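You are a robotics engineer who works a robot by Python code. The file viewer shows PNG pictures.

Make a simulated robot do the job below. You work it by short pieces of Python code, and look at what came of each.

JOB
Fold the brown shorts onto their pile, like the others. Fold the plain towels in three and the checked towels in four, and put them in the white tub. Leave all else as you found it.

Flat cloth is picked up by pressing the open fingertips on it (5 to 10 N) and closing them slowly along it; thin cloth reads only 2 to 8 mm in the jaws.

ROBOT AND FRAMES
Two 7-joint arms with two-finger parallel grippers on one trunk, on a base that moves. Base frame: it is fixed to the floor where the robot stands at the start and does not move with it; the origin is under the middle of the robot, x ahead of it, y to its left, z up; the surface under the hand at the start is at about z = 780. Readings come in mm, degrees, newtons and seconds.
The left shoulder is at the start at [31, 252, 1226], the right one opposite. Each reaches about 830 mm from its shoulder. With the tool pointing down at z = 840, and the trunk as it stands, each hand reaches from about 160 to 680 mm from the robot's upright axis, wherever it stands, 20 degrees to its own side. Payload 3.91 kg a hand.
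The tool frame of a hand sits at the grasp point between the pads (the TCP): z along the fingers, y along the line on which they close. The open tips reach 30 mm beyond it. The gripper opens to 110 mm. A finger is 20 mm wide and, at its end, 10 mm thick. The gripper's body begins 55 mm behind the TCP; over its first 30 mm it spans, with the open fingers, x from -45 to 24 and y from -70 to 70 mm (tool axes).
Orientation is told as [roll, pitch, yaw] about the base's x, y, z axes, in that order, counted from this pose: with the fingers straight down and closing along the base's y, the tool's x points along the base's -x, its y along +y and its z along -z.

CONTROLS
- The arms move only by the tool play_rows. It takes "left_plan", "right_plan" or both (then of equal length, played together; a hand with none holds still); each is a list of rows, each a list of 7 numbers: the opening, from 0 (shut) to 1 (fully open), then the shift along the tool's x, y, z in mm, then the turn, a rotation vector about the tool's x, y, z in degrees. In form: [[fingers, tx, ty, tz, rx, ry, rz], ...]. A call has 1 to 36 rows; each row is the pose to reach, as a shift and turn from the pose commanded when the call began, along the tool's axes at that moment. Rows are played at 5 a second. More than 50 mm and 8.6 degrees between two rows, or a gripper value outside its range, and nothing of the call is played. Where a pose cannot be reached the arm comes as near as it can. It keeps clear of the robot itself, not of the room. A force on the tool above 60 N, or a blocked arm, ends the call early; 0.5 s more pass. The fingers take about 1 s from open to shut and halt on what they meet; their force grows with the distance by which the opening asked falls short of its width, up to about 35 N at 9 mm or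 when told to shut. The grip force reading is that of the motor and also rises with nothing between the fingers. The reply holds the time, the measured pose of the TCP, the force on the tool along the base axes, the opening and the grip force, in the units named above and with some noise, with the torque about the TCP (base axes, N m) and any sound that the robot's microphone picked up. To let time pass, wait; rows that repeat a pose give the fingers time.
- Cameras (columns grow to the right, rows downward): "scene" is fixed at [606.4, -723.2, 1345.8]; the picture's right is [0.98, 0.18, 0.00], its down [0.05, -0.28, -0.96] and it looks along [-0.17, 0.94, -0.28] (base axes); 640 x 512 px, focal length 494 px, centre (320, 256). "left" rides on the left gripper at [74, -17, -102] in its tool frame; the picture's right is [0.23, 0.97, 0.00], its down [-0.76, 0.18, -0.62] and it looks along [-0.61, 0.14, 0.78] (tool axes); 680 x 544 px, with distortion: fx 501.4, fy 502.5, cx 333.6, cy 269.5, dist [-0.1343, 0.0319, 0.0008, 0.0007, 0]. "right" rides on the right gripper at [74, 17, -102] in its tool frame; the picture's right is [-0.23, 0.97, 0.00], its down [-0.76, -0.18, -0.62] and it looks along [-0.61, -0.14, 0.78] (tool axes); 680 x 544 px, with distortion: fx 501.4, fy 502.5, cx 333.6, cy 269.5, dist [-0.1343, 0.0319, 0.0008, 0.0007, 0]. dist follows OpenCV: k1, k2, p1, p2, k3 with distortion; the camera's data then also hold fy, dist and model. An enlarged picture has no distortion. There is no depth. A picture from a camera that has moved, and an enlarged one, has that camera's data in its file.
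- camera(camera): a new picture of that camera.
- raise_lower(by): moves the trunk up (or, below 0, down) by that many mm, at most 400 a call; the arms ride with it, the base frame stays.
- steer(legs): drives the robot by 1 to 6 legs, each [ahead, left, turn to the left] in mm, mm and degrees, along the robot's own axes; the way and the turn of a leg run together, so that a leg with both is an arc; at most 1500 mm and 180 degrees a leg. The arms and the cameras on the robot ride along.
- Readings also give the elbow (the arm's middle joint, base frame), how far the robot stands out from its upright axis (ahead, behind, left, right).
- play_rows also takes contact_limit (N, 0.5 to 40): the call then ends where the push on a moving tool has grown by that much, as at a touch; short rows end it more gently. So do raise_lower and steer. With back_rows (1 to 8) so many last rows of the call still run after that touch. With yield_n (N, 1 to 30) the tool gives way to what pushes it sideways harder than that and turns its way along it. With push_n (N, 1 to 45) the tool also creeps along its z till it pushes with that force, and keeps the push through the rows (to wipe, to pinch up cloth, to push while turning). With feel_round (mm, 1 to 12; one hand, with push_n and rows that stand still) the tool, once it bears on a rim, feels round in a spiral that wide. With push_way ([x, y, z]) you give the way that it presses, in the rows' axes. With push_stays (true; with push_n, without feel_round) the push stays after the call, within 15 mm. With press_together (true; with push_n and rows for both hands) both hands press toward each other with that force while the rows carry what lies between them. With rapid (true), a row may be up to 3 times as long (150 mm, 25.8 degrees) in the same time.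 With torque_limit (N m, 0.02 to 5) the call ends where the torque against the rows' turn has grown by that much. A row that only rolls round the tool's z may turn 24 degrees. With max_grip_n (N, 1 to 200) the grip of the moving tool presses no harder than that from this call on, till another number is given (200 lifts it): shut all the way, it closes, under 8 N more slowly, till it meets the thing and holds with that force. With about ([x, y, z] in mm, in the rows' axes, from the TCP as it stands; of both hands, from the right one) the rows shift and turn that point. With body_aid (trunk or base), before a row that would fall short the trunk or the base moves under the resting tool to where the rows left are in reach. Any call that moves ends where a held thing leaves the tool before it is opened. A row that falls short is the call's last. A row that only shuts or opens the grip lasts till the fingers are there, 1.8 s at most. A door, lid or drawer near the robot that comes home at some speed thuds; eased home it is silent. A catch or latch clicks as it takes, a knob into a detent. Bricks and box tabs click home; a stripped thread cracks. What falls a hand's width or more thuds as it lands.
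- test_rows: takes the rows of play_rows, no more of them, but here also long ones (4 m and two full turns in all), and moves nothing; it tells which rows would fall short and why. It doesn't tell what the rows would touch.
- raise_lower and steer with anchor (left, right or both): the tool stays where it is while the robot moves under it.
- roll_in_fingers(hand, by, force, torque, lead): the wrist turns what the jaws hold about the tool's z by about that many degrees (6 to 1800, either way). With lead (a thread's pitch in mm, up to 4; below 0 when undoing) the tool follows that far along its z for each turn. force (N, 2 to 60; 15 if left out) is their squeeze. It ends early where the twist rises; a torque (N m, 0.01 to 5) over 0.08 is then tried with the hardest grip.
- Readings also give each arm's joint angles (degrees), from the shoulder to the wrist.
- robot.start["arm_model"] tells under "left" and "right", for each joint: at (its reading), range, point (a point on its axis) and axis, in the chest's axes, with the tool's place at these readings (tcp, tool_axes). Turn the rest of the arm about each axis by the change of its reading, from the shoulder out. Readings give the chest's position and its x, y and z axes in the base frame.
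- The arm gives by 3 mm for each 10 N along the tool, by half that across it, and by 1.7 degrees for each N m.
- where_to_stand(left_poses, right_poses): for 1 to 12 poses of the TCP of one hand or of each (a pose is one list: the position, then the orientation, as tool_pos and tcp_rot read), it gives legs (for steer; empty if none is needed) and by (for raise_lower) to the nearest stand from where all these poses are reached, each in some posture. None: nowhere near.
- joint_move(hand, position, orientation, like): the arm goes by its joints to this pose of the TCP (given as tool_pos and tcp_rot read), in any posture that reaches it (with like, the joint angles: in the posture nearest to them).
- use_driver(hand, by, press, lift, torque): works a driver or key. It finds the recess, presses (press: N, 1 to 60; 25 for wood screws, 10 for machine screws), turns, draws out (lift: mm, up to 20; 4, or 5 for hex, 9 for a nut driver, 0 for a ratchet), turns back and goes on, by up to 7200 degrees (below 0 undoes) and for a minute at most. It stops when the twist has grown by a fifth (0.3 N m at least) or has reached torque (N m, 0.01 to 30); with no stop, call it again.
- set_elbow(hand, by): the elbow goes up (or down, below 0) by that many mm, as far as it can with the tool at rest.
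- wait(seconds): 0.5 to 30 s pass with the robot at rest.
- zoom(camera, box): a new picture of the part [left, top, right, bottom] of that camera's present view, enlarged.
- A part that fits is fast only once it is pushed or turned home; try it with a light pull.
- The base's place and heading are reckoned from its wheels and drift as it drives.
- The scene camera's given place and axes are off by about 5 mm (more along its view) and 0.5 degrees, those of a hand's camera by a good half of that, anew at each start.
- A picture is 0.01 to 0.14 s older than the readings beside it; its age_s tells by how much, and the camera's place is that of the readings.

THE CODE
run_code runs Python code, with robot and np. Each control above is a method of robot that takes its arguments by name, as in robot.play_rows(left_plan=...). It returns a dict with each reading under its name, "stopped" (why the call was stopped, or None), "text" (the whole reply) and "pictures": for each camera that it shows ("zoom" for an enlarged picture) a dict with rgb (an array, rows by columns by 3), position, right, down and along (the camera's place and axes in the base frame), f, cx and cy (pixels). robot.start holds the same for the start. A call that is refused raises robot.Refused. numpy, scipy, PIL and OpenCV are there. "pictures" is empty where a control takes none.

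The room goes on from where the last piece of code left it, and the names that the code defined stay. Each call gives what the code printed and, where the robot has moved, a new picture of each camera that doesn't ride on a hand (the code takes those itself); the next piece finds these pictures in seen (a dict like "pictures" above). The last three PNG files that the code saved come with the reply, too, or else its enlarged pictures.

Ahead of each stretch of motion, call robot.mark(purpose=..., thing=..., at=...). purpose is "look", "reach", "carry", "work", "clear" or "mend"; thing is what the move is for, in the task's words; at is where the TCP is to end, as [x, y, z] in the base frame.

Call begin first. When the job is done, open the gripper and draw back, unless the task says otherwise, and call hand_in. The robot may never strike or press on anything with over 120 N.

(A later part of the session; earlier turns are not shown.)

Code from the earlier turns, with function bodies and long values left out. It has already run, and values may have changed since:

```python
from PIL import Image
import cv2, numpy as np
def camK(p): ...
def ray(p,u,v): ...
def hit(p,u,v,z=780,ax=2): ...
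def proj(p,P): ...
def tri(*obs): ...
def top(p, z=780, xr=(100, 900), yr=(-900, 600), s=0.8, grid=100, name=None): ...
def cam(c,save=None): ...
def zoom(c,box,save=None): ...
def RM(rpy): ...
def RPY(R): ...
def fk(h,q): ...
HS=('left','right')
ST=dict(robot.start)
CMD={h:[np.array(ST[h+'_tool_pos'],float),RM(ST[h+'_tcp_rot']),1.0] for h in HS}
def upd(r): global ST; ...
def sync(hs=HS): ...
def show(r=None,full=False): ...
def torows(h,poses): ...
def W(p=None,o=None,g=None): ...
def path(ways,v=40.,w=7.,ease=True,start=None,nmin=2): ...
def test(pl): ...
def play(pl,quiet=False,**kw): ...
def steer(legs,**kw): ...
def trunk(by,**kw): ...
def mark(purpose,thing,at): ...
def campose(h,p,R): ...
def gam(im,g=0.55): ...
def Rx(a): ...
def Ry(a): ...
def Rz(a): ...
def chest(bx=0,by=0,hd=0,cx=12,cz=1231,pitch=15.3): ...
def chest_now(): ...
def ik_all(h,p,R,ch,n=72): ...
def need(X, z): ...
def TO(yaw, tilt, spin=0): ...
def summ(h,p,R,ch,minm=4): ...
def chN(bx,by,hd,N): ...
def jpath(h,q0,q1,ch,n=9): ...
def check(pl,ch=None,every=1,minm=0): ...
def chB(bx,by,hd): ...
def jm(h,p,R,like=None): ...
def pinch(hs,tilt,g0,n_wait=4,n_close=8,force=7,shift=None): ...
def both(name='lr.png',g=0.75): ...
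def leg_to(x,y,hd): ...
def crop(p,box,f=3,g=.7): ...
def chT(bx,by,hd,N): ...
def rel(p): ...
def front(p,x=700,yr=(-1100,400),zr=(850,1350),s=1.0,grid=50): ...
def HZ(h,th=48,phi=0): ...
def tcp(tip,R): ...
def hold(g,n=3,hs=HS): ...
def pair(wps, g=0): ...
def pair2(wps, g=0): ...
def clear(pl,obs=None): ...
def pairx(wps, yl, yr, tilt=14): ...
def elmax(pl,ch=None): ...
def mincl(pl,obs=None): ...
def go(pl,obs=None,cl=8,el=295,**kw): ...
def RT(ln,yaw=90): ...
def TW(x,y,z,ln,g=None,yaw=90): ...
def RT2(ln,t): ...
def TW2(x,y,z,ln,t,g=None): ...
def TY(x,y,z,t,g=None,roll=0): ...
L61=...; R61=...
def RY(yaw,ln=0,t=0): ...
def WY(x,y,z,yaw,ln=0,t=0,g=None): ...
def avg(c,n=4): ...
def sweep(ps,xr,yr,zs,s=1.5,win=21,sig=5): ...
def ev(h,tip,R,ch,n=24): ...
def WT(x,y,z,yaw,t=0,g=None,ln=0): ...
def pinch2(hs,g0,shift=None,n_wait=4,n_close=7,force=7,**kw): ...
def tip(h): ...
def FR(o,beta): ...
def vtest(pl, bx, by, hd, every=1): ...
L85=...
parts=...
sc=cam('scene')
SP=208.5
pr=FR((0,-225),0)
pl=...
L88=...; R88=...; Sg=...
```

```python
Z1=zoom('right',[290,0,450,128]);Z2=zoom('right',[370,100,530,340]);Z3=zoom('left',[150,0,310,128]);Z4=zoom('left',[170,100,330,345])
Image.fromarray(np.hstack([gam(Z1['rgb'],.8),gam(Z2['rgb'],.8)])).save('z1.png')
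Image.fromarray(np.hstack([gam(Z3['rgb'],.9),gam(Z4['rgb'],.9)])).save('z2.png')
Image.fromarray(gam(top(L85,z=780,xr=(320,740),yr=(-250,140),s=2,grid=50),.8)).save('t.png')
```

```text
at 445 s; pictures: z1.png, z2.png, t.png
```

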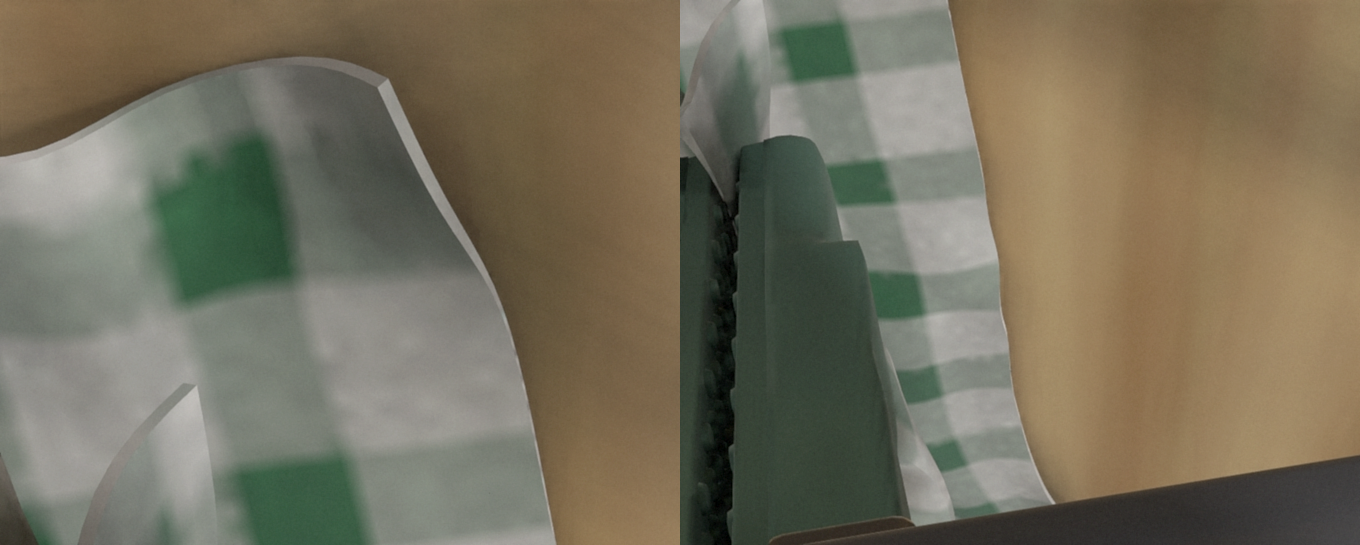

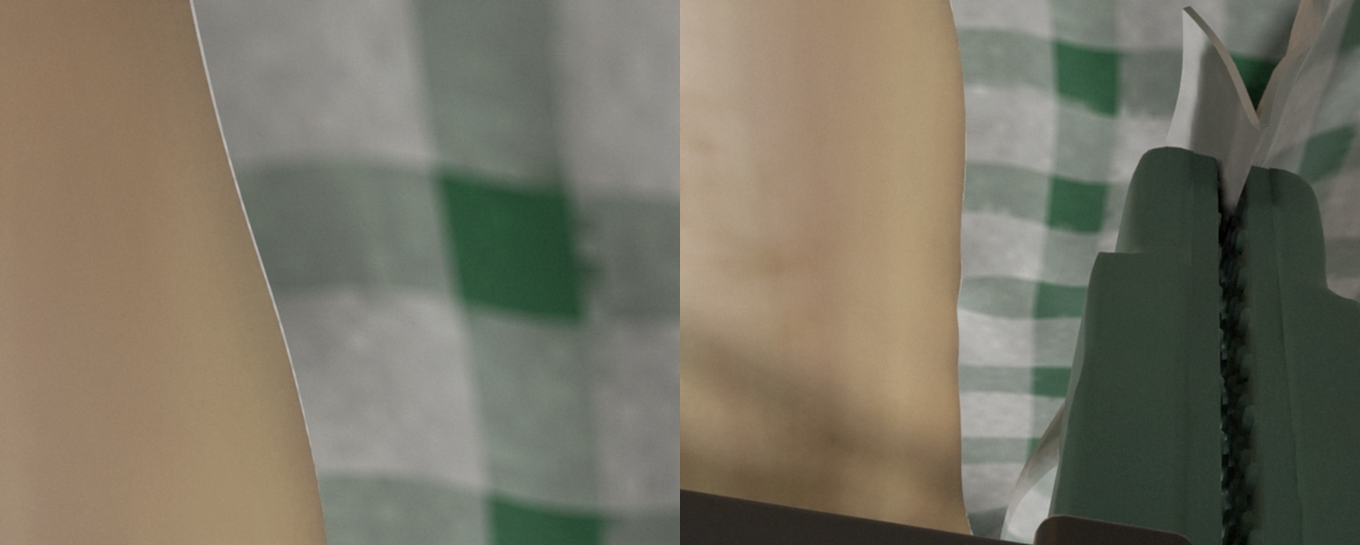

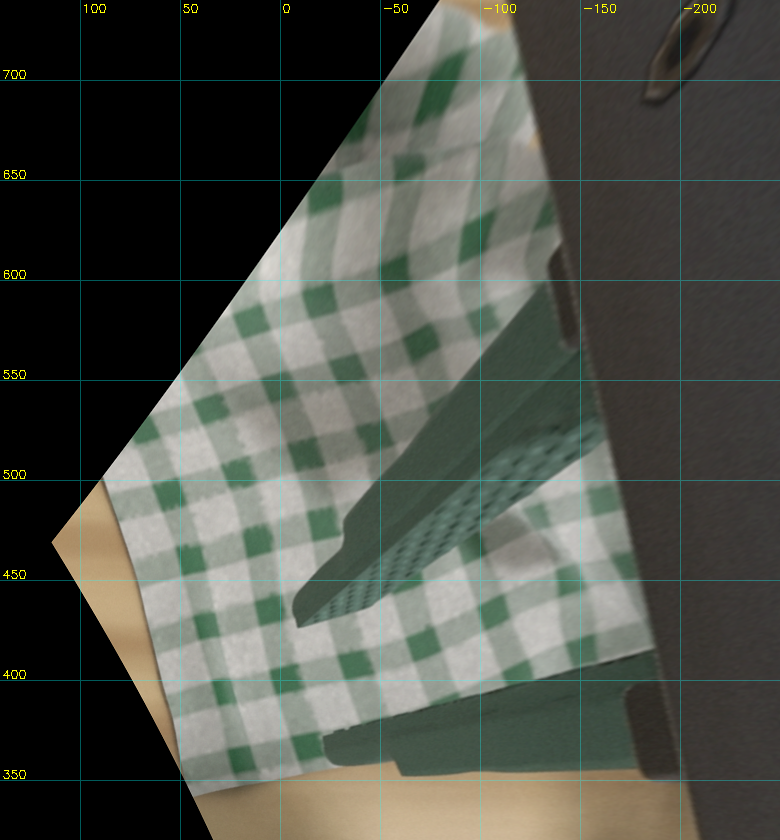

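```python
pts=np.array([hit(Sg,u,v,-99,1) for u,v in[(533,436),(510,434),(480,448),(400,447),(365,441),(335,420),(308,375),(292,328)]]);print(pts.round())
print('top layer to fingertip',np.linalg.norm(np.diff(pts[:,[0,2]],axis=0),axis=1).sum(),'B corner',hit(Sg,178,410,780))
print('hang squares z',[round(hit(sc,100+u/4,200+v/4,-122,1)[2]) for u,v in[(478,162),(494,262),(497,365),(506,460),(518,552),(530,640),(542,735),(547,825),(562,905),(565,980)]])
print('fold',tri((L88,630,68),(R88,720-680,0)) if False else '',hit(L88,630,68,788),hit(R88,14,99,790))
```

```text
[[563. -99. 792.]
 [552. -99. 791.]
 [538. -99. 781.]
 [499. -99. 775.]
 [481. -99. 776.]
 [466. -99. 786.]
 [453. -99. 810.]
 [446. -99. 836.]]
top layer to fingertip 158.20687545250073 B corner [ 386.7 -100.3  780. ]
hang squares z [1179, 1144, 1107, 1072, 1037, 1002, 964, 927, 893, 860]
fold  [554.7 -91.7 788. ] [ 575.9 -348.2  790. ]
at 445 s; pictures: none, as the robot has not moved
```

```python
def prs(wps,yl,yr,dx=0,yaw=0,g=0):
    # (x,z,lean,tilt[,g]); the left hand is dx nearer, the right dx farther
    out={}
    for h,y,k,a in(('left',yl,-1,-90),('right',yr,1,90)):
        out[h]=[]
        for w in wps:
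            R=Rz(np.radians(yaw))@Ry(np.radians(-w[2]))@TO(a,w[3]);out[h].append(W(tcp([w[0]+k*dx,y,w[1]],R),R,w[4] if len(w)>4 else g))
    return out
pl=path(prs([(500,925,18,15),(575,948,28,18),(590,929,28,18),(535,902,20,15),(468,848,10,13),(440,806,3,12)],-120,-327.5,dx=11,yaw=5),v=22)
if go(pl,el=300):
    L89,R89=both(g=0.85)
    Sg=zoom('scene',[200,400,400,512]);Image.fromarray(gam(Sg['rgb'],.75)).save('z1.png')
    Image.fromarray(np.hstack([gam(top(p,z=783,xr=(320,640),yr=(-390,-60),s=2,grid=50),.8) for p in(L89,R89)])).save('t.png')
```

```text
TEST 20 rows: every row is in reach
elbow max y 197 clearance 59
stopped: None
L [427.3, -113.2, 831.4] [2.9, -12.0, -85.6] F [1.2, -1.3, -1.4] w 2.4 g 35.6 q [95, 40, -77, 103, 75, -79, -25] el [240, 180, 1018]
R [451.1, -333.7, 832.1] [-2.9, -11.9, 95.8] F [0.9, -0.4, 0.2] w 2.0 g 35.3 q [99, 26, -80, 92, 76, -80, -32] el [285, -637, 1021]
t 449.9 base [-75.8, -262.5, 0.4] chest [-29.3, -264.9, 1129.6] pitch 28.2 out [590.0, 300.0, 520.0, 440.0] trunk [-384.0, 130.0]
at 450 s; pictures: scene, lr.png, z1.png, t.png
```

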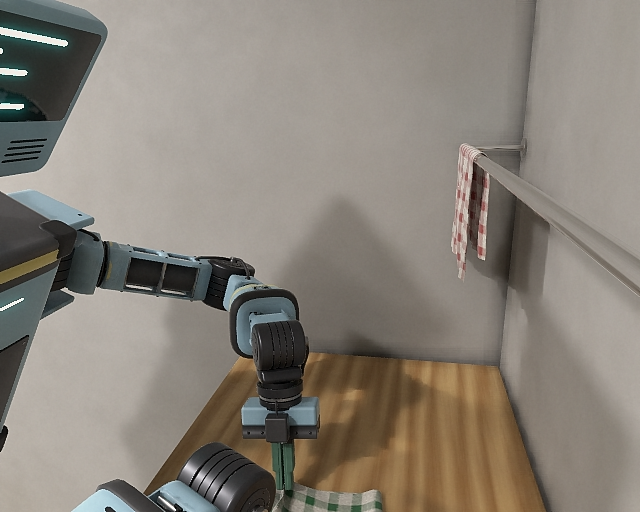

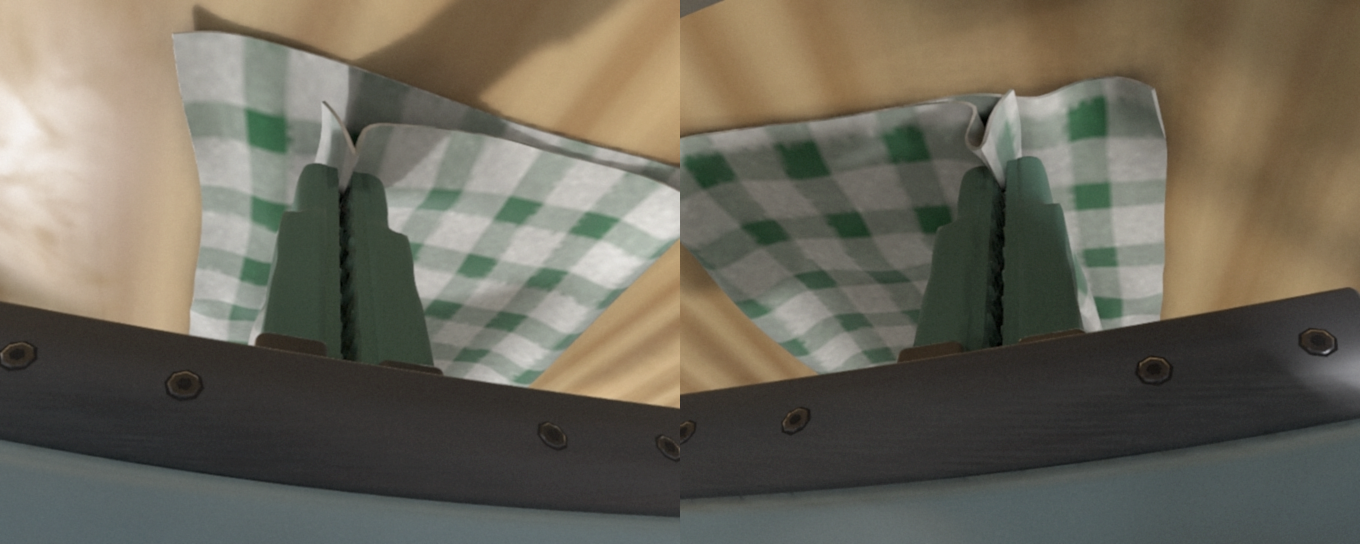

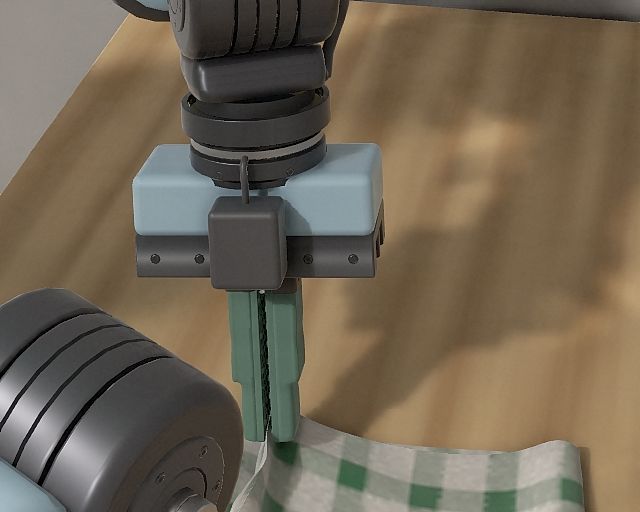

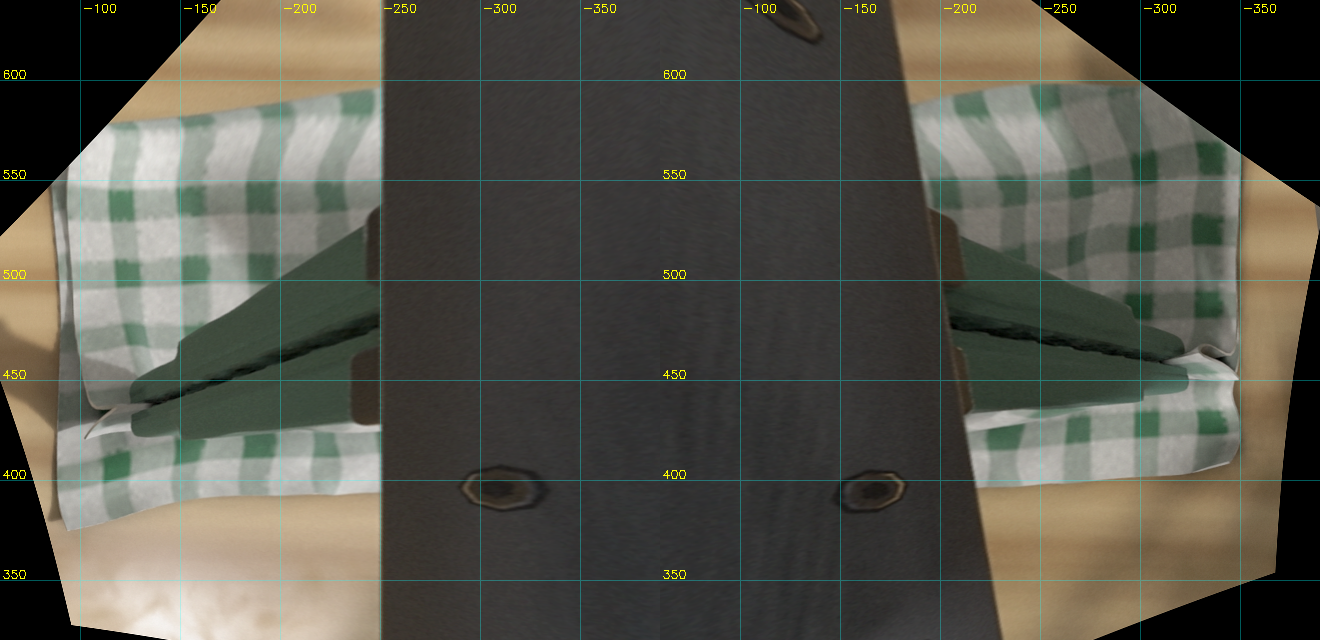

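```python
pl=path(prs([(436,787,0,12)],-120,-327.5,dx=11,yaw=5),v=12,ease=False)
if go(pl,el=300,quiet=True):
    rows={};Rs={}
    for h in HS:
        p,R,_=CMD[h];Rs[h]=R
        rows[h]=[(p,R,0.0)]*2+[(p+np.array([-15,0,0])*(i+1)/6,R,0.3*(i+1)/6) for i in range(6)]
    play(rows,push_n=3,push_way=(Rs['left'].T@[0,0,-1]).tolist())
    for h in HS: CMD[h][1]=Rs[h]
    mark('clear','green checked towel',[480,-350,950])
    a_=prs([(421,815,0,12,0.3)],-120,-327.5,dx=11,yaw=5)
    pl=path({'left':a_['left']+[WT(435,-105,905,-75,10,0.3)],'right':a_['right']+[WT(505,-335,905,108,8,0.3)]},v=30)
    if go(pl):
        L90,R90=both(g=0.85)
        Image.fromarray(np.hstack([gam(top(p,z=783,xr=(320,640),yr=(-390,-60),s=2,grid=50),.8) for p in(L90,R90)])).save('t.png')
```

```text
TEST 2 rows: every row is in reach
elbow max y 181 clearance 45
stopped: None
L [411.1, -113.4, 810.8] [-0.1, -11.9, -84.9] F [2.7, -1.5, 3.0] w 32.6 g 0.1 q [93, 40, -78, 104, 75, -79, -24] el [235, 181, 1008]
R [434.2, -333.2, 814.6] [-0.2, -12.2, 95.2] F [1.9, -0.5, 2.4] w 32.6 g 0.1 q [96, 27, -81, 93, 77, -80, -31] el [280, -639, 1010]
t 453.0 base [-75.8, -262.4, 0.4] chest [-29.5, -264.8, 1129.6] pitch 28.2 out [570.0, 300.0, 520.0, 440.0] trunk [-384.0, 130.0]
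TEST 8 rows: every row is in reach
elbow max y 190 clearance 52
stopped: None
L [431.8, -99.4, 932.4] [0.0, -10.1, -75.3] F [0.9, -1.1, -1.1] w 33.0 g 0.0 q [104, 40, -72, 104, 84, -92, -14] el [251, 183, 1063]
R [506.1, -339.5, 933.6] [0.0, -8.2, 107.9] F [0.7, -0.3, 0.0] w 32.6 g 0.0 q [110, 19, -76, 74, 86, -94, -53] el [312, -594, 1080]
t 455.2 base [-75.8, -262.5, 0.4] chest [-29.6, -264.6, 1130.5] pitch 28.1 out [650.0, 300.0, 520.0, 400.0] trunk [-384.0, 130.0]
at 455 s; pictures: scene, lr.png, t.png
```

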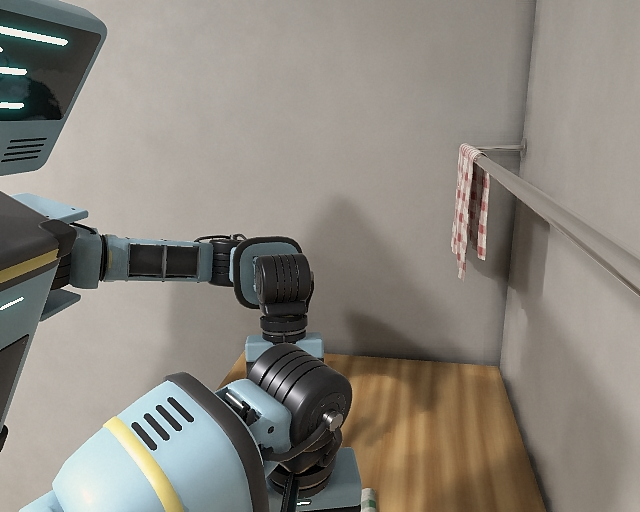

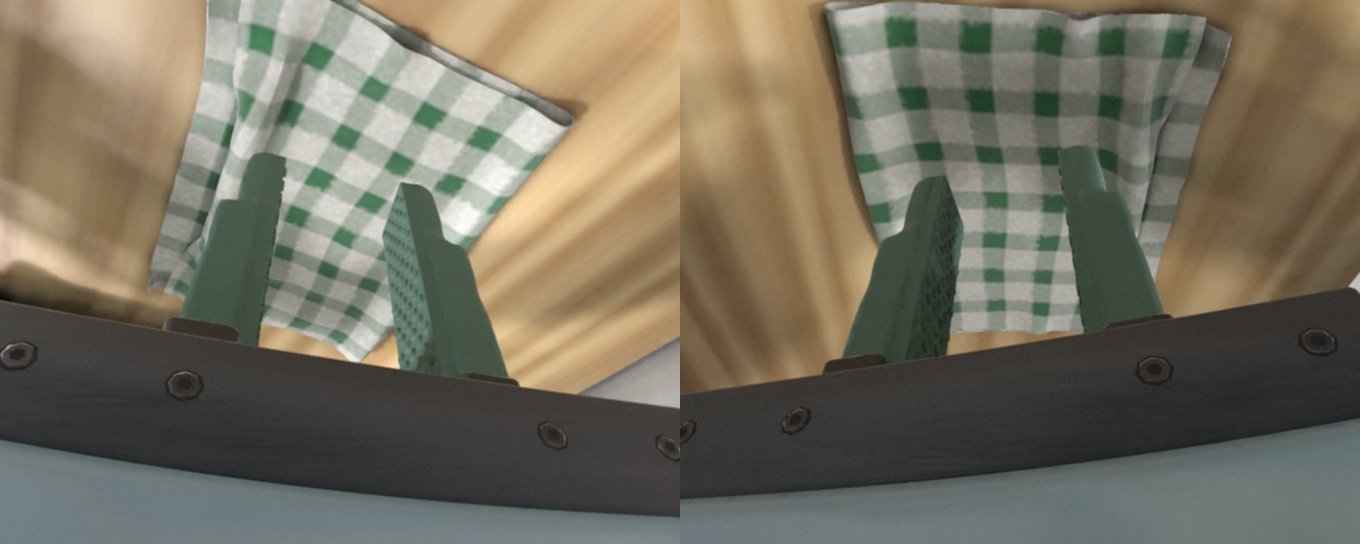

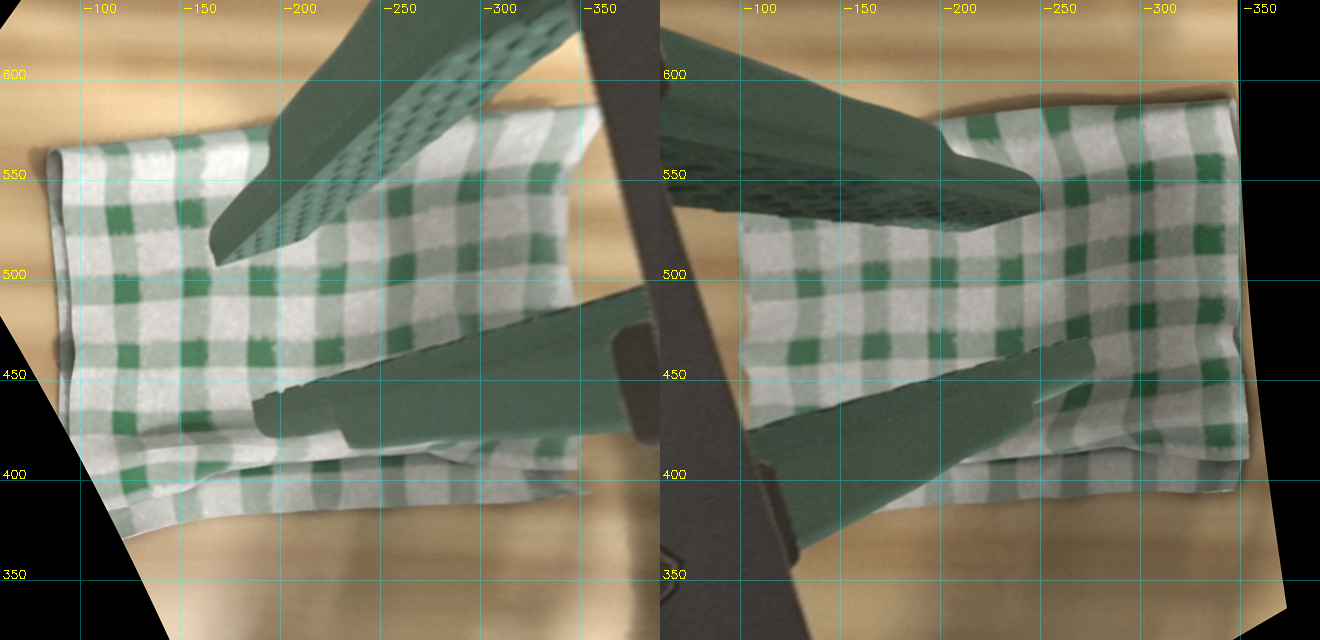

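```python
Z1=zoom('right',[400,0,600,160]);Z2=zoom('right',[400,120,560,300]);Z3=zoom('left',[170,0,370,160]);Z4=zoom('left',[130,130,290,310])
Image.fromarray(np.hstack([gam(Z1['rgb'],.8),gam(Z2['rgb'],.8)])).save('z1.png')
Image.fromarray(np.hstack([gam(Z3['rgb'],.9),gam(Z4['rgb'],.9)])).save('z2.png')
```

```text
at 455 s; pictures: z1.png, z2.png
```

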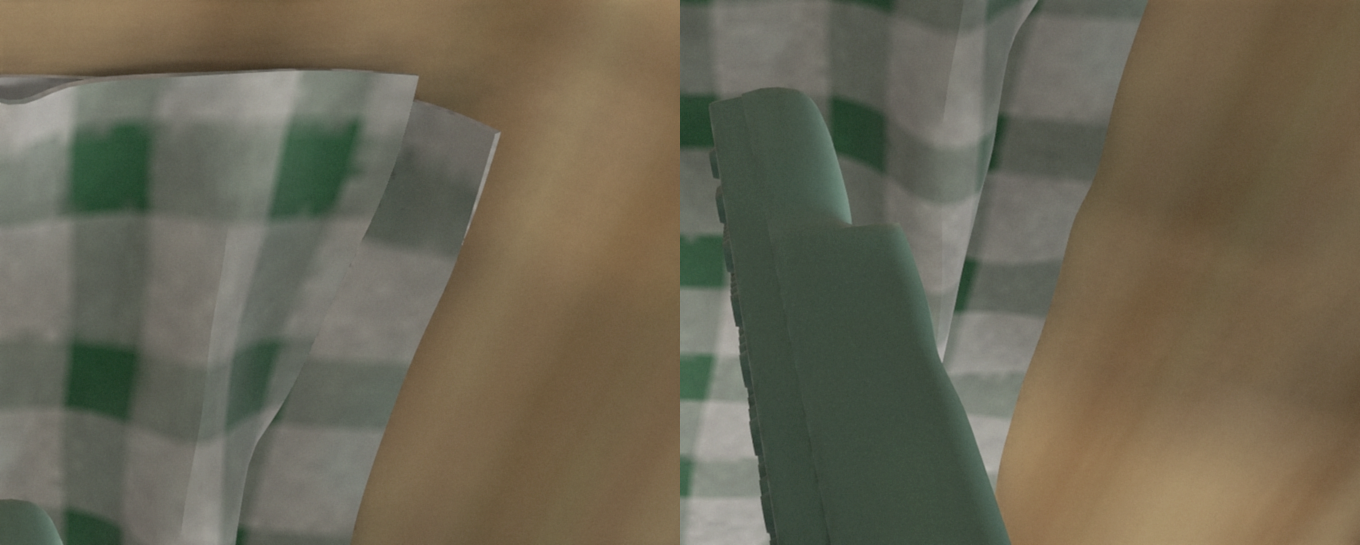

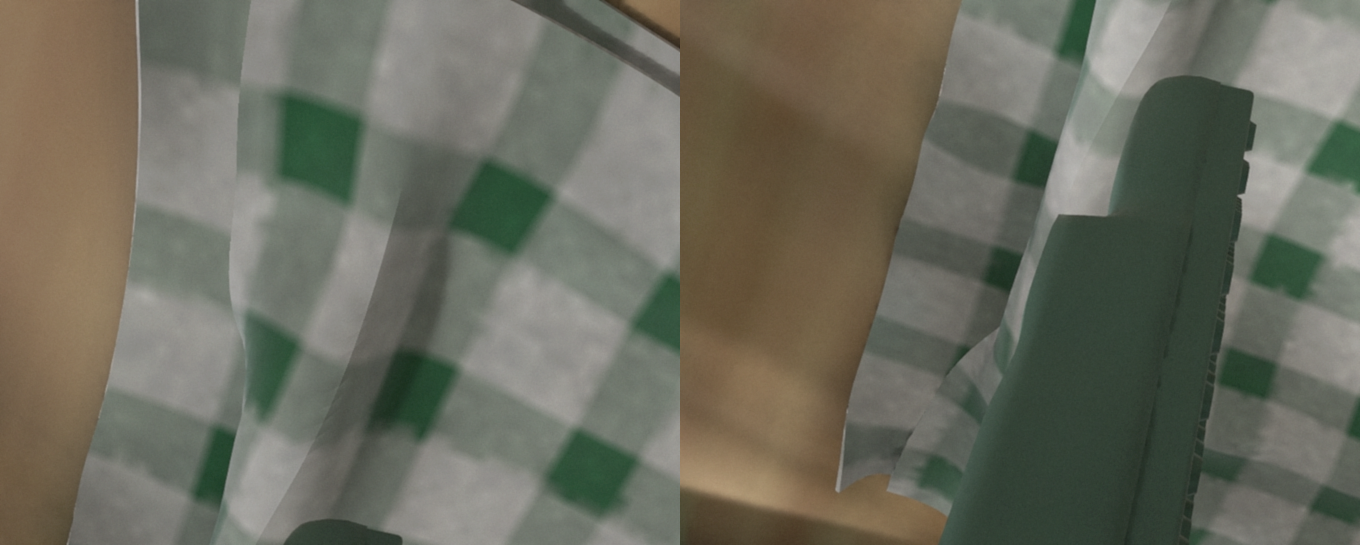

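```python
Image.fromarray(np.hstack([gam(top(p,z=60,xr=(-300,300),yr=(-760,240),s=0.68,grid=100),.7) for p in(L61,R61)])).save('t.png')
for z in(0,60,120,200): print(z,hit(L61,58,50,z),hit(R61,612,20,z))
def RH(h,lean,tilt,yaw=0): return Rz(np.radians(yaw))@Ry(np.radians(-lean))@TO(-90 if h=='left' else 90,tilt)
res=[]
for bx,by in((40,-265),(60,-265),(60,-285)):
  for hd in(0,-10,-15,-20,-25,-30):
    ch=chB(bx,by,hd);row=[]
    for h,y,(ls,ts),(le,te) in(('left',-570,(40,35),(12,22)),('right',-685,(40,5),(15,5))):
        row+= [ev(h,np.array([750,y,935.]),RH(h,ls,ts),ch),ev(h,np.array([612,y,828.]),RH(h,le,te),ch)]
    print(bx,by,hd,[(round(m),round(d)) for m,e,d in row])
```

```text
0 [-244.1 -668.8   -0. ] [-235.7  116.2    0. ]
60 [-213.6 -631.    60. ] [-205.6   82.3   60. ]
120 [-183.  -593.2  120. ] [-175.6   48.4  120. ]
200 [-142.3 -542.8  200. ] [-135.5    3.3  200. ]
40 -265 0 [(-99, 679), (-99, 666), (58, 532), (49, 489)]
40 -265 -10 [(-99, 636), (3, 626), (58, 572), (47, 527)]
40 -265 -15 [(18, 614), (14, 605), (52, 593), (50, 548)]
40 -265 -20 [(29, 592), (23, 583), (41, 615), (47, 569)]
40 -265 -25 [(38, 569), (32, 561), (-99, 638), (43, 592)]
40 -265 -30 [(47, 546), (40, 538), (-99, 661), (32, 614)]
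60 -265 0 [(-99, 664), (-99, 653), (57, 514), (47, 471)]
60 -265 -10 [(10, 622), (6, 613), (59, 553), (46, 508)]
60 -265 -15 [(21, 599), (16, 592), (56, 574), (50, 529)]
60 -265 -20 [(30, 577), (24, 570), (47, 596), (47, 551)]
60 -265 -25 [(39, 554), (32, 548), (35, 619), (46, 573)]
60 -265 -30 [(48, 532), (40, 526), (-99, 641), (38, 595)]
60 -285 0 [(-99, 651), (-99, 638), (54, 507), (45, 463)]
60 -285 -10 [(16, 608), (11, 598), (60, 547), (48, 502)]
60 -285 -15 [(25, 586), (20, 577), (55, 568), (49, 523)]
60 -285 -20 [(34, 564), (28, 555), (46, 590), (46, 545)]
60 -285 -25 [(43, 541), (36, 533), (35, 613), (47, 567)]
60 -285 -30 [(51, 518), (44, 511), (-99, 636), (37, 589)]
at 455 s; pictures: t.png
```

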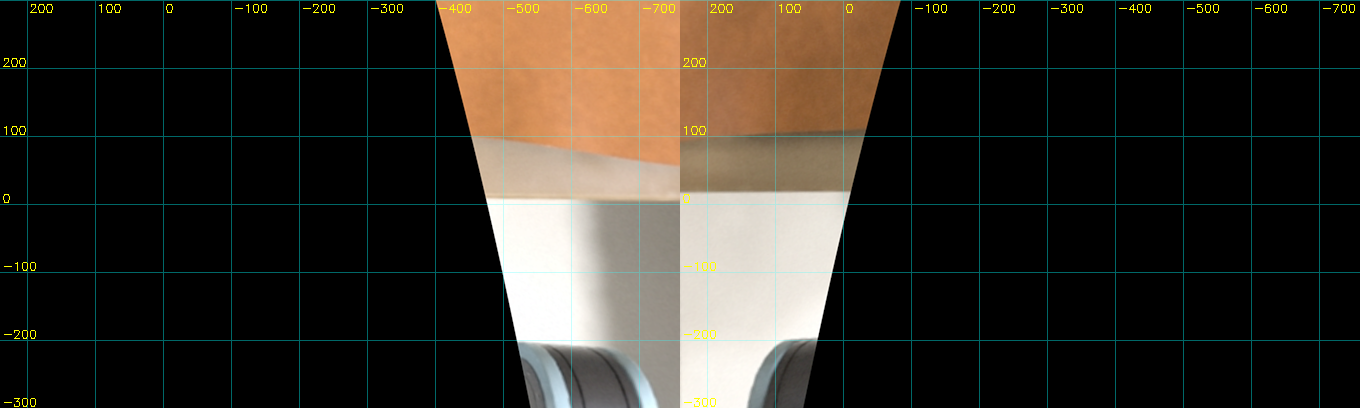

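```python
for bp in((0,-260,0),(30,-255,0),(50,-255,0),(50,-255,-5),(50,-235,0)):
    ch=chB(*bp)
    for nm,Lp,Rp in(('LN',WT(436,-223.5,781,3.7,10,0.3),WT(556,-216,781,183.7,10,0.3)),('RN',WT(556,-216,781,183.7,10,0.3),WT(436,-223.5,781,3.7,10,0.3))):
        q={'left':[Lp],'right':[Rp]};print(bp,nm,[np.round(ev(h,q[h][0][0]+30*q[h][0][1][:,2],q[h][0][1],ch)) for h in HS]);vtest(q,*bp)
```

```text
(0, -260, 0) LN [array([ 33.,  81., 412.]), array([  15., -383.,  615.])]
TEST 2 rows: every row is in reach
(0, -260, 0) RN [array([ 32.,  18., 575.]), array([  31., -369.,  451.])]
TEST 2 rows: every row is in reach
(30, -255, 0) LN [array([ 28.,  83., 391.]), array([  21., -399.,  587.])]
TEST 2 rows: every row is in reach
(30, -255, 0) RN [array([ 34.,  40., 550.]), array([  31., -362.,  427.])]
TEST 2 rows: every row is in reach
(50, -255, 0) LN [array([ 25.,  82., 376.]), array([  23., -402.,  570.])]
TEST 2 rows: every row is in reach
(50, -255, 0) RN [array([ 36.,  51., 532.]), array([  29., -406.,  413.])]
TEST 2 rows: every row is in reach
(50, -255, -5) LN [array([ 20.,  79., 356.]), array([  15., -409.,  591.])]
TEST 2 rows: every row is in reach
(50, -255, -5) RN [array([ 38.,  60., 510.]), array([  27., -423.,  432.])]
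TEST 2 rows: every row is in reach
(50, -235, 0) LN [array([ 27.,  82., 388.]), array([  27., -424.,  560.])]
TEST 2 rows: every row is in reach
(50, -235, 0) RN [array([ 33.,  52., 540.]), array([  30., -345.,  400.])]
TEST 2 rows: every row is in reach
at 455 s; pictures: scene
```

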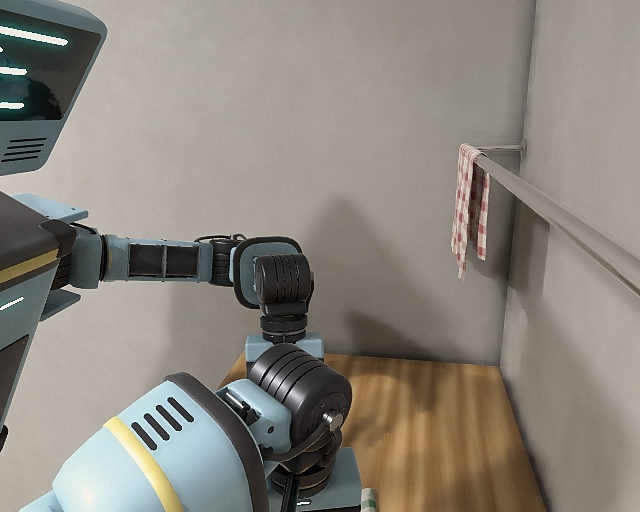

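```python
mark('reach','green checked towel',[431,-224,812])
pl=path({'left':[WT(440,-115,895,-110,10,0.3),WT(445,-170,880,-150,10,0.3),WT(440,-218,865,-176.3,10,0.3)],
         'right':[WT(430,-350,895,72,10,0.3),WT(345,-300,880,30,10,0.3),WT(314,-226,865,3.7,10,0.3)]},v=36)
check(pl,every=3)
if go(pl):
    steer([leg_to(43,-260,0)])
    L91,R91=both(g=0.85)
    Image.fromarray(np.hstack([gam(top(p,z=783,xr=(340,640),yr=(-390,-60),s=2,grid=50),.8) for p in(L91,R91)])).save('t.png')
```

```text
left outermost elbow y / joint margin: 187/39 178/38 162/41 131/36 93/37 52/35 46/36
right outermost elbow y / joint margin: -606/40 -648/40 -670/38 -657/29 -616/25 -545/31 -533/30
TEST 17 rows: every row is in reach
elbow max y 187 clearance 75
stopped: None
L [444.6, -217.9, 892.6] [0.0, -10.2, -176.5] F [1.6, -1.9, -1.9] w 33.0 g 0.1 q [106, 14, -79, 79, 87, -99, -113] el [311, 43, 1059]
R [308.6, -227.2, 893.3] [-0.2, -9.9, 3.8] F [1.2, -0.7, 0.0] w 32.6 g 0.0 q [103, 8, -84, 112, 68, -101, 97] el [312, -532, 1038]
t 459.0 base [-75.8, -262.4, 0.4] chest [-29.5, -264.6, 1130.5] pitch 28.1 out [640.0, 300.0, 380.0, 330.0] trunk [-384.0, 130.0]
stopped: None
L [563.6, -218.5, 891.7] [0.0, -10.3, -176.8] F [1.9, -1.8, -1.8] w 33.0 g 0.0 q [106, 14, -79, 79, 87, -99, -113] el [431, 43, 1058]
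R [428.1, -227.7, 893.0] [-0.2, -9.9, 3.5] F [0.8, -0.4, 0.1] w 32.6 g 0.1 q [103, 8, -84, 112, 68, -101, 97] el [429, -533, 1037]
t 460.5 base [40.3, -264.8, -0.2] chest [89.9, -263.1, 1130.4] pitch 28.2 out [640.0, 300.0, 380.0, 330.0] trunk [-385.0, 129.0]
at 461 s; pictures: scene, lr.png, t.png
```

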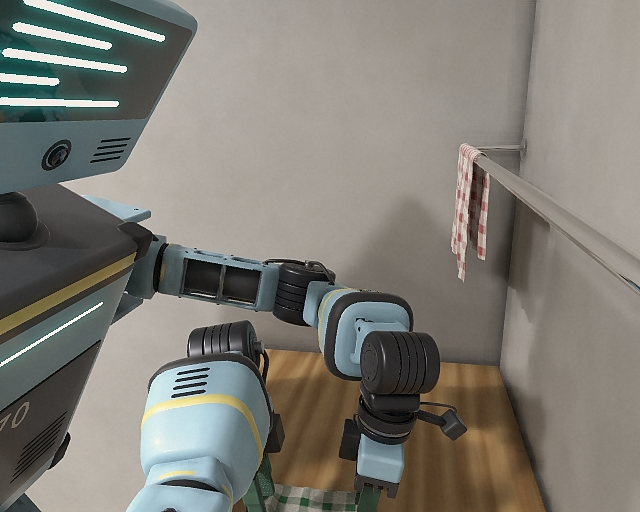

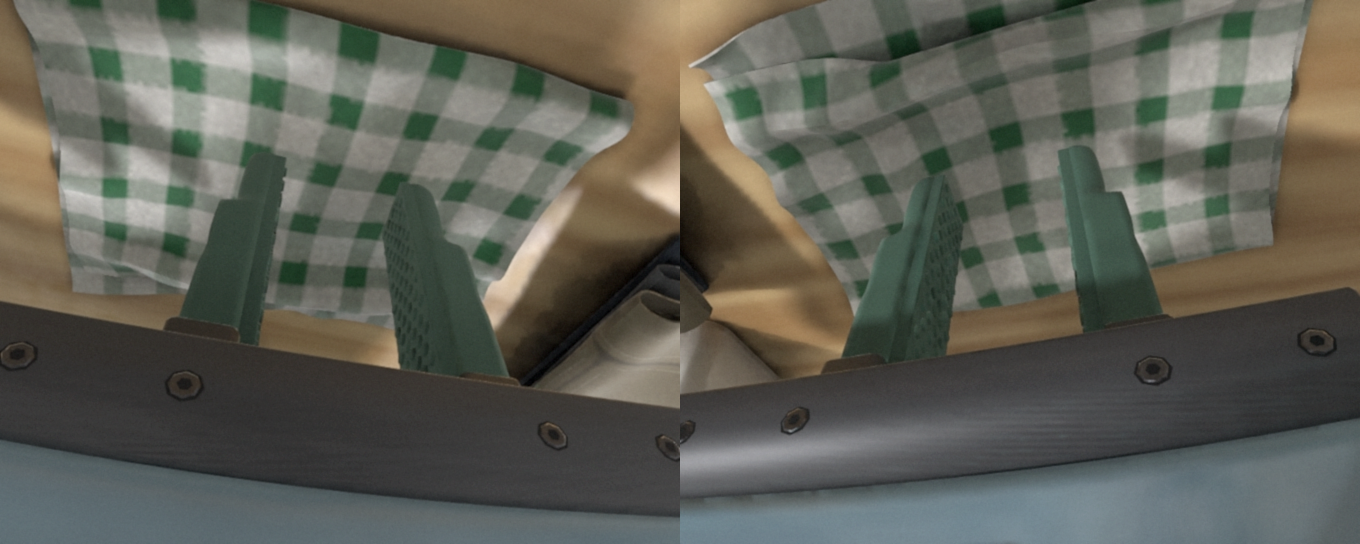

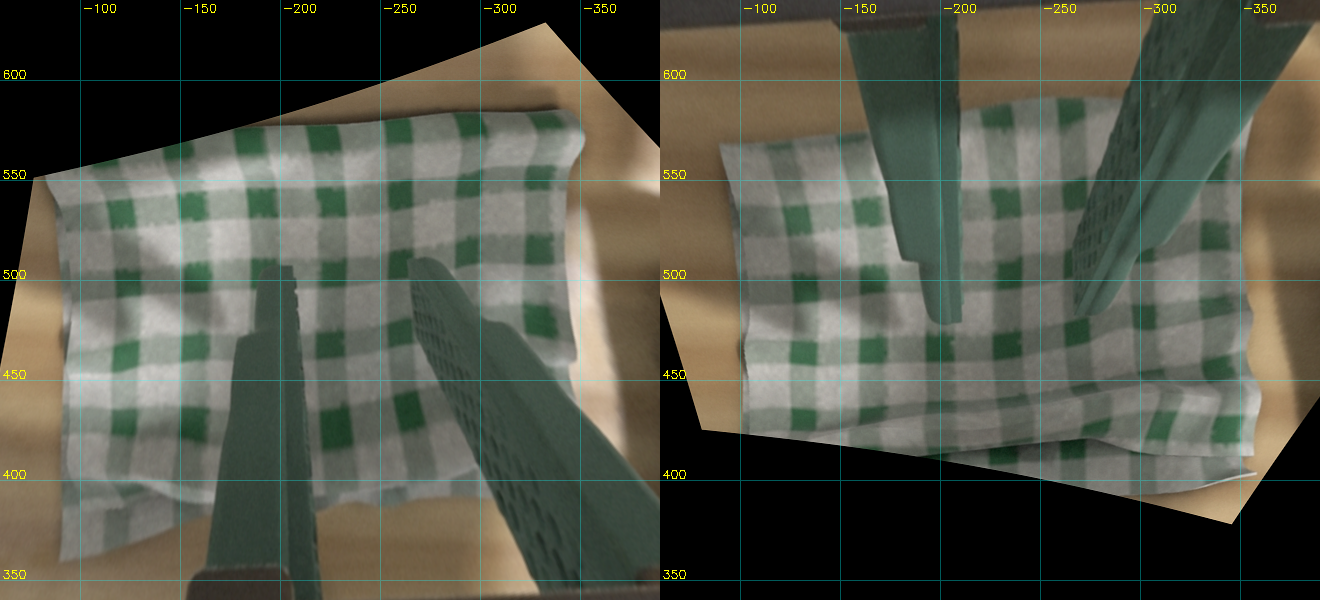

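```python
pl=path({'left':[WT(559,-215.5,793,-176.5,10,0.3)],'right':[WT(447,-228.5,793,3.5,10,0.3)]},v=25)
if go(pl,quiet=True):
    mark('work','green checked towel',[442,-229,960])
    pinch2(['left','right'],0.3)
    L92,R92=both(g=0.85)
    tl,tr=tip('left'),tip('right');print(tl,tr)
    pl=path({'left':[WT(559.5,-215.5,830,-176.5,10,0),WT(559.5,-215.5,935,-176.5,10,0)],'right':[WT(446.5,-228.5,832,3.5,10,0),WT(446.5,-228.5,937,3.5,10,0)]},v=20)
    if min(ST['left_gripper_width'] if 'left_gripper_width' in ST else 9,9)>1 and go(pl):
        L93,R93=both('lr2.png',g=0.85)
```

```text
TEST 3 rows: every row is in reach
elbow max y 45 clearance 91
stopped: None
L [564.4, -215.4, 810.0] [0.2, -9.4, -176.7] F [1.7, -1.9, 5.4] w 2.4 g 34.9 q [99, 14, -82, 76, 80, -92, -116] el [421, 41, 1017]
R [441.0, -228.4, 813.3] [0.4, -10.2, 3.5] F [0.5, 0.7, 8.7] w 2.0 g 35.3 q [96, 9, -90, 107, 58, -93, 92] el [416, -540, 996]
t 465.9 base [40.7, -264.8, -0.2] chest [88.6, -262.8, 1130.5] pitch 28.1 out [640.0, 300.0, 370.0, 330.0] trunk [-385.0, 129.0]
[ 559.2 -215.7  780.5] [ 446.2 -228.1  783.8]
TEST 10 rows: every row is in reach
elbow max y 49 clearance 85
stopped: None
L [564.2, -214.8, 960.6] [0.2, -10.1, -176.5] F [1.5, -1.9, -1.5] w 2.4 g 34.5 q [114, 15, -78, 80, 93, -103, -111] el [436, 47, 1100]
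R [441.6, -229.3, 962.8] [0.1, -9.9, 3.4] F [1.3, -0.6, -0.2] w 2.0 g 35.9 q [114, 8, -82, 110, 79, -100, 96] el [440, -535, 1104]
t 468.3 base [40.7, -264.8, -0.2] chest [89.8, -263.1, 1130.4] pitch 28.1 out [640.0, 300.0, 380.0, 330.0] trunk [-385.0, 129.0]
at 469 s; pictures: scene, lr.png, lr2.png
```

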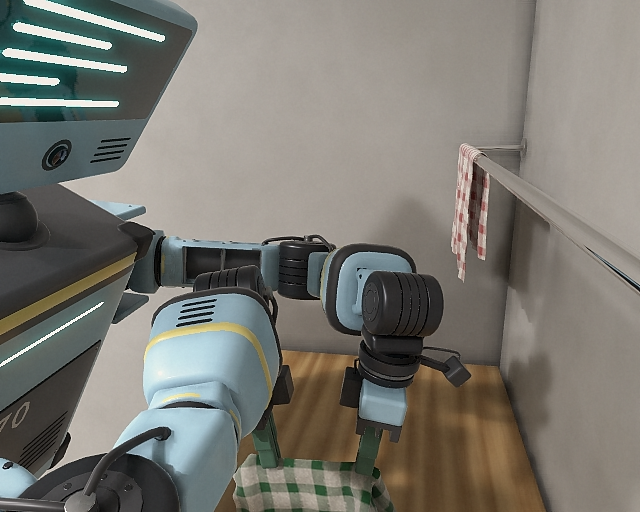

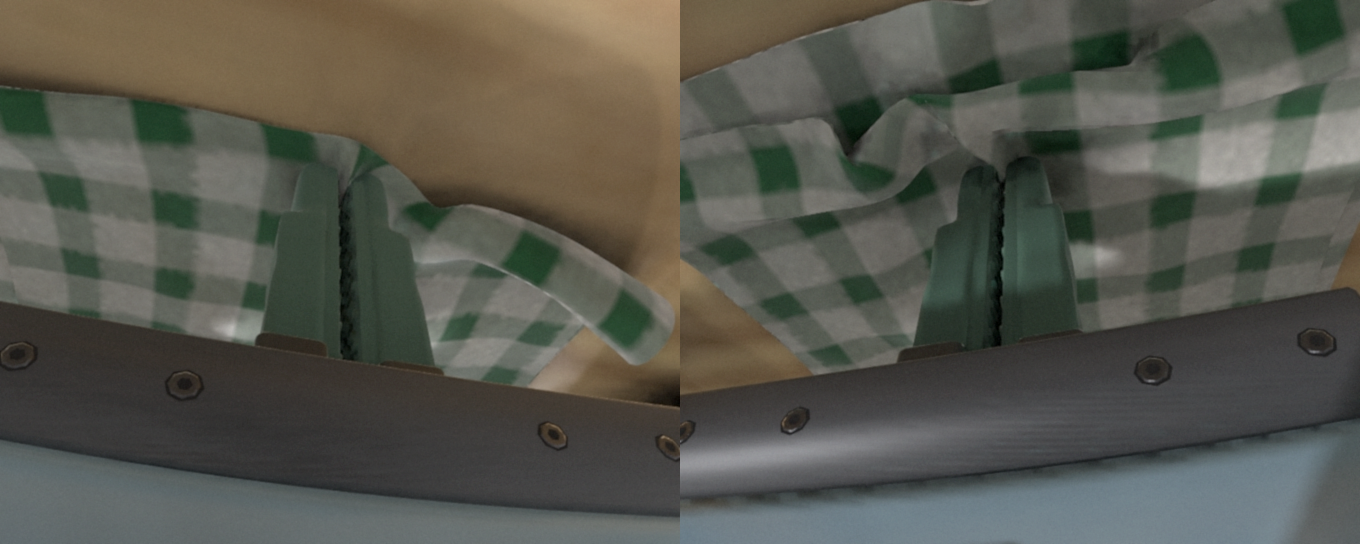

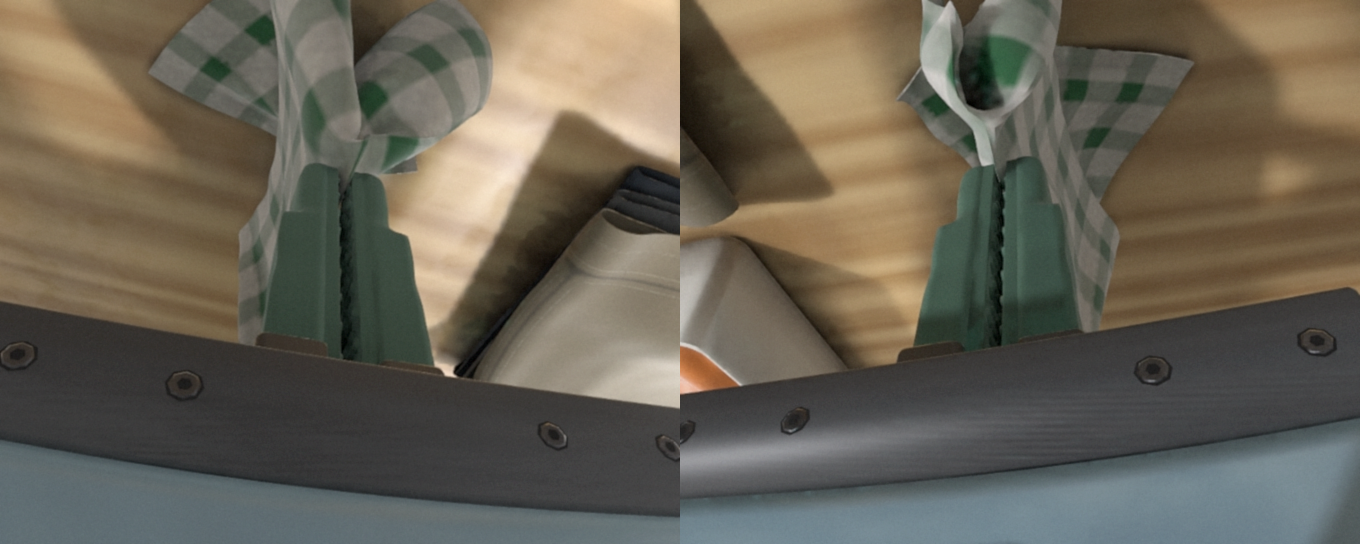

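```python
Sg=zoom('scene',[200,400,420,512]);Image.fromarray(gam(Sg['rgb'],.75)).save('z1.png')
Z1=zoom('left',[130,0,530,320]);Z2=zoom('right',[160,0,560,320])
Image.fromarray(np.hstack([gam(Z1['rgb'],.75),gam(Z2['rgb'],.75)])).save('z2.png')
Image.fromarray(np.hstack([gam(top(p,z=781,xr=(300,640),yr=(-390,-60),s=2,grid=50),.8) for p in(L93,R93)])).save('t.png')
```

```text
at 469 s; pictures: z1.png, z2.png, t.png
```

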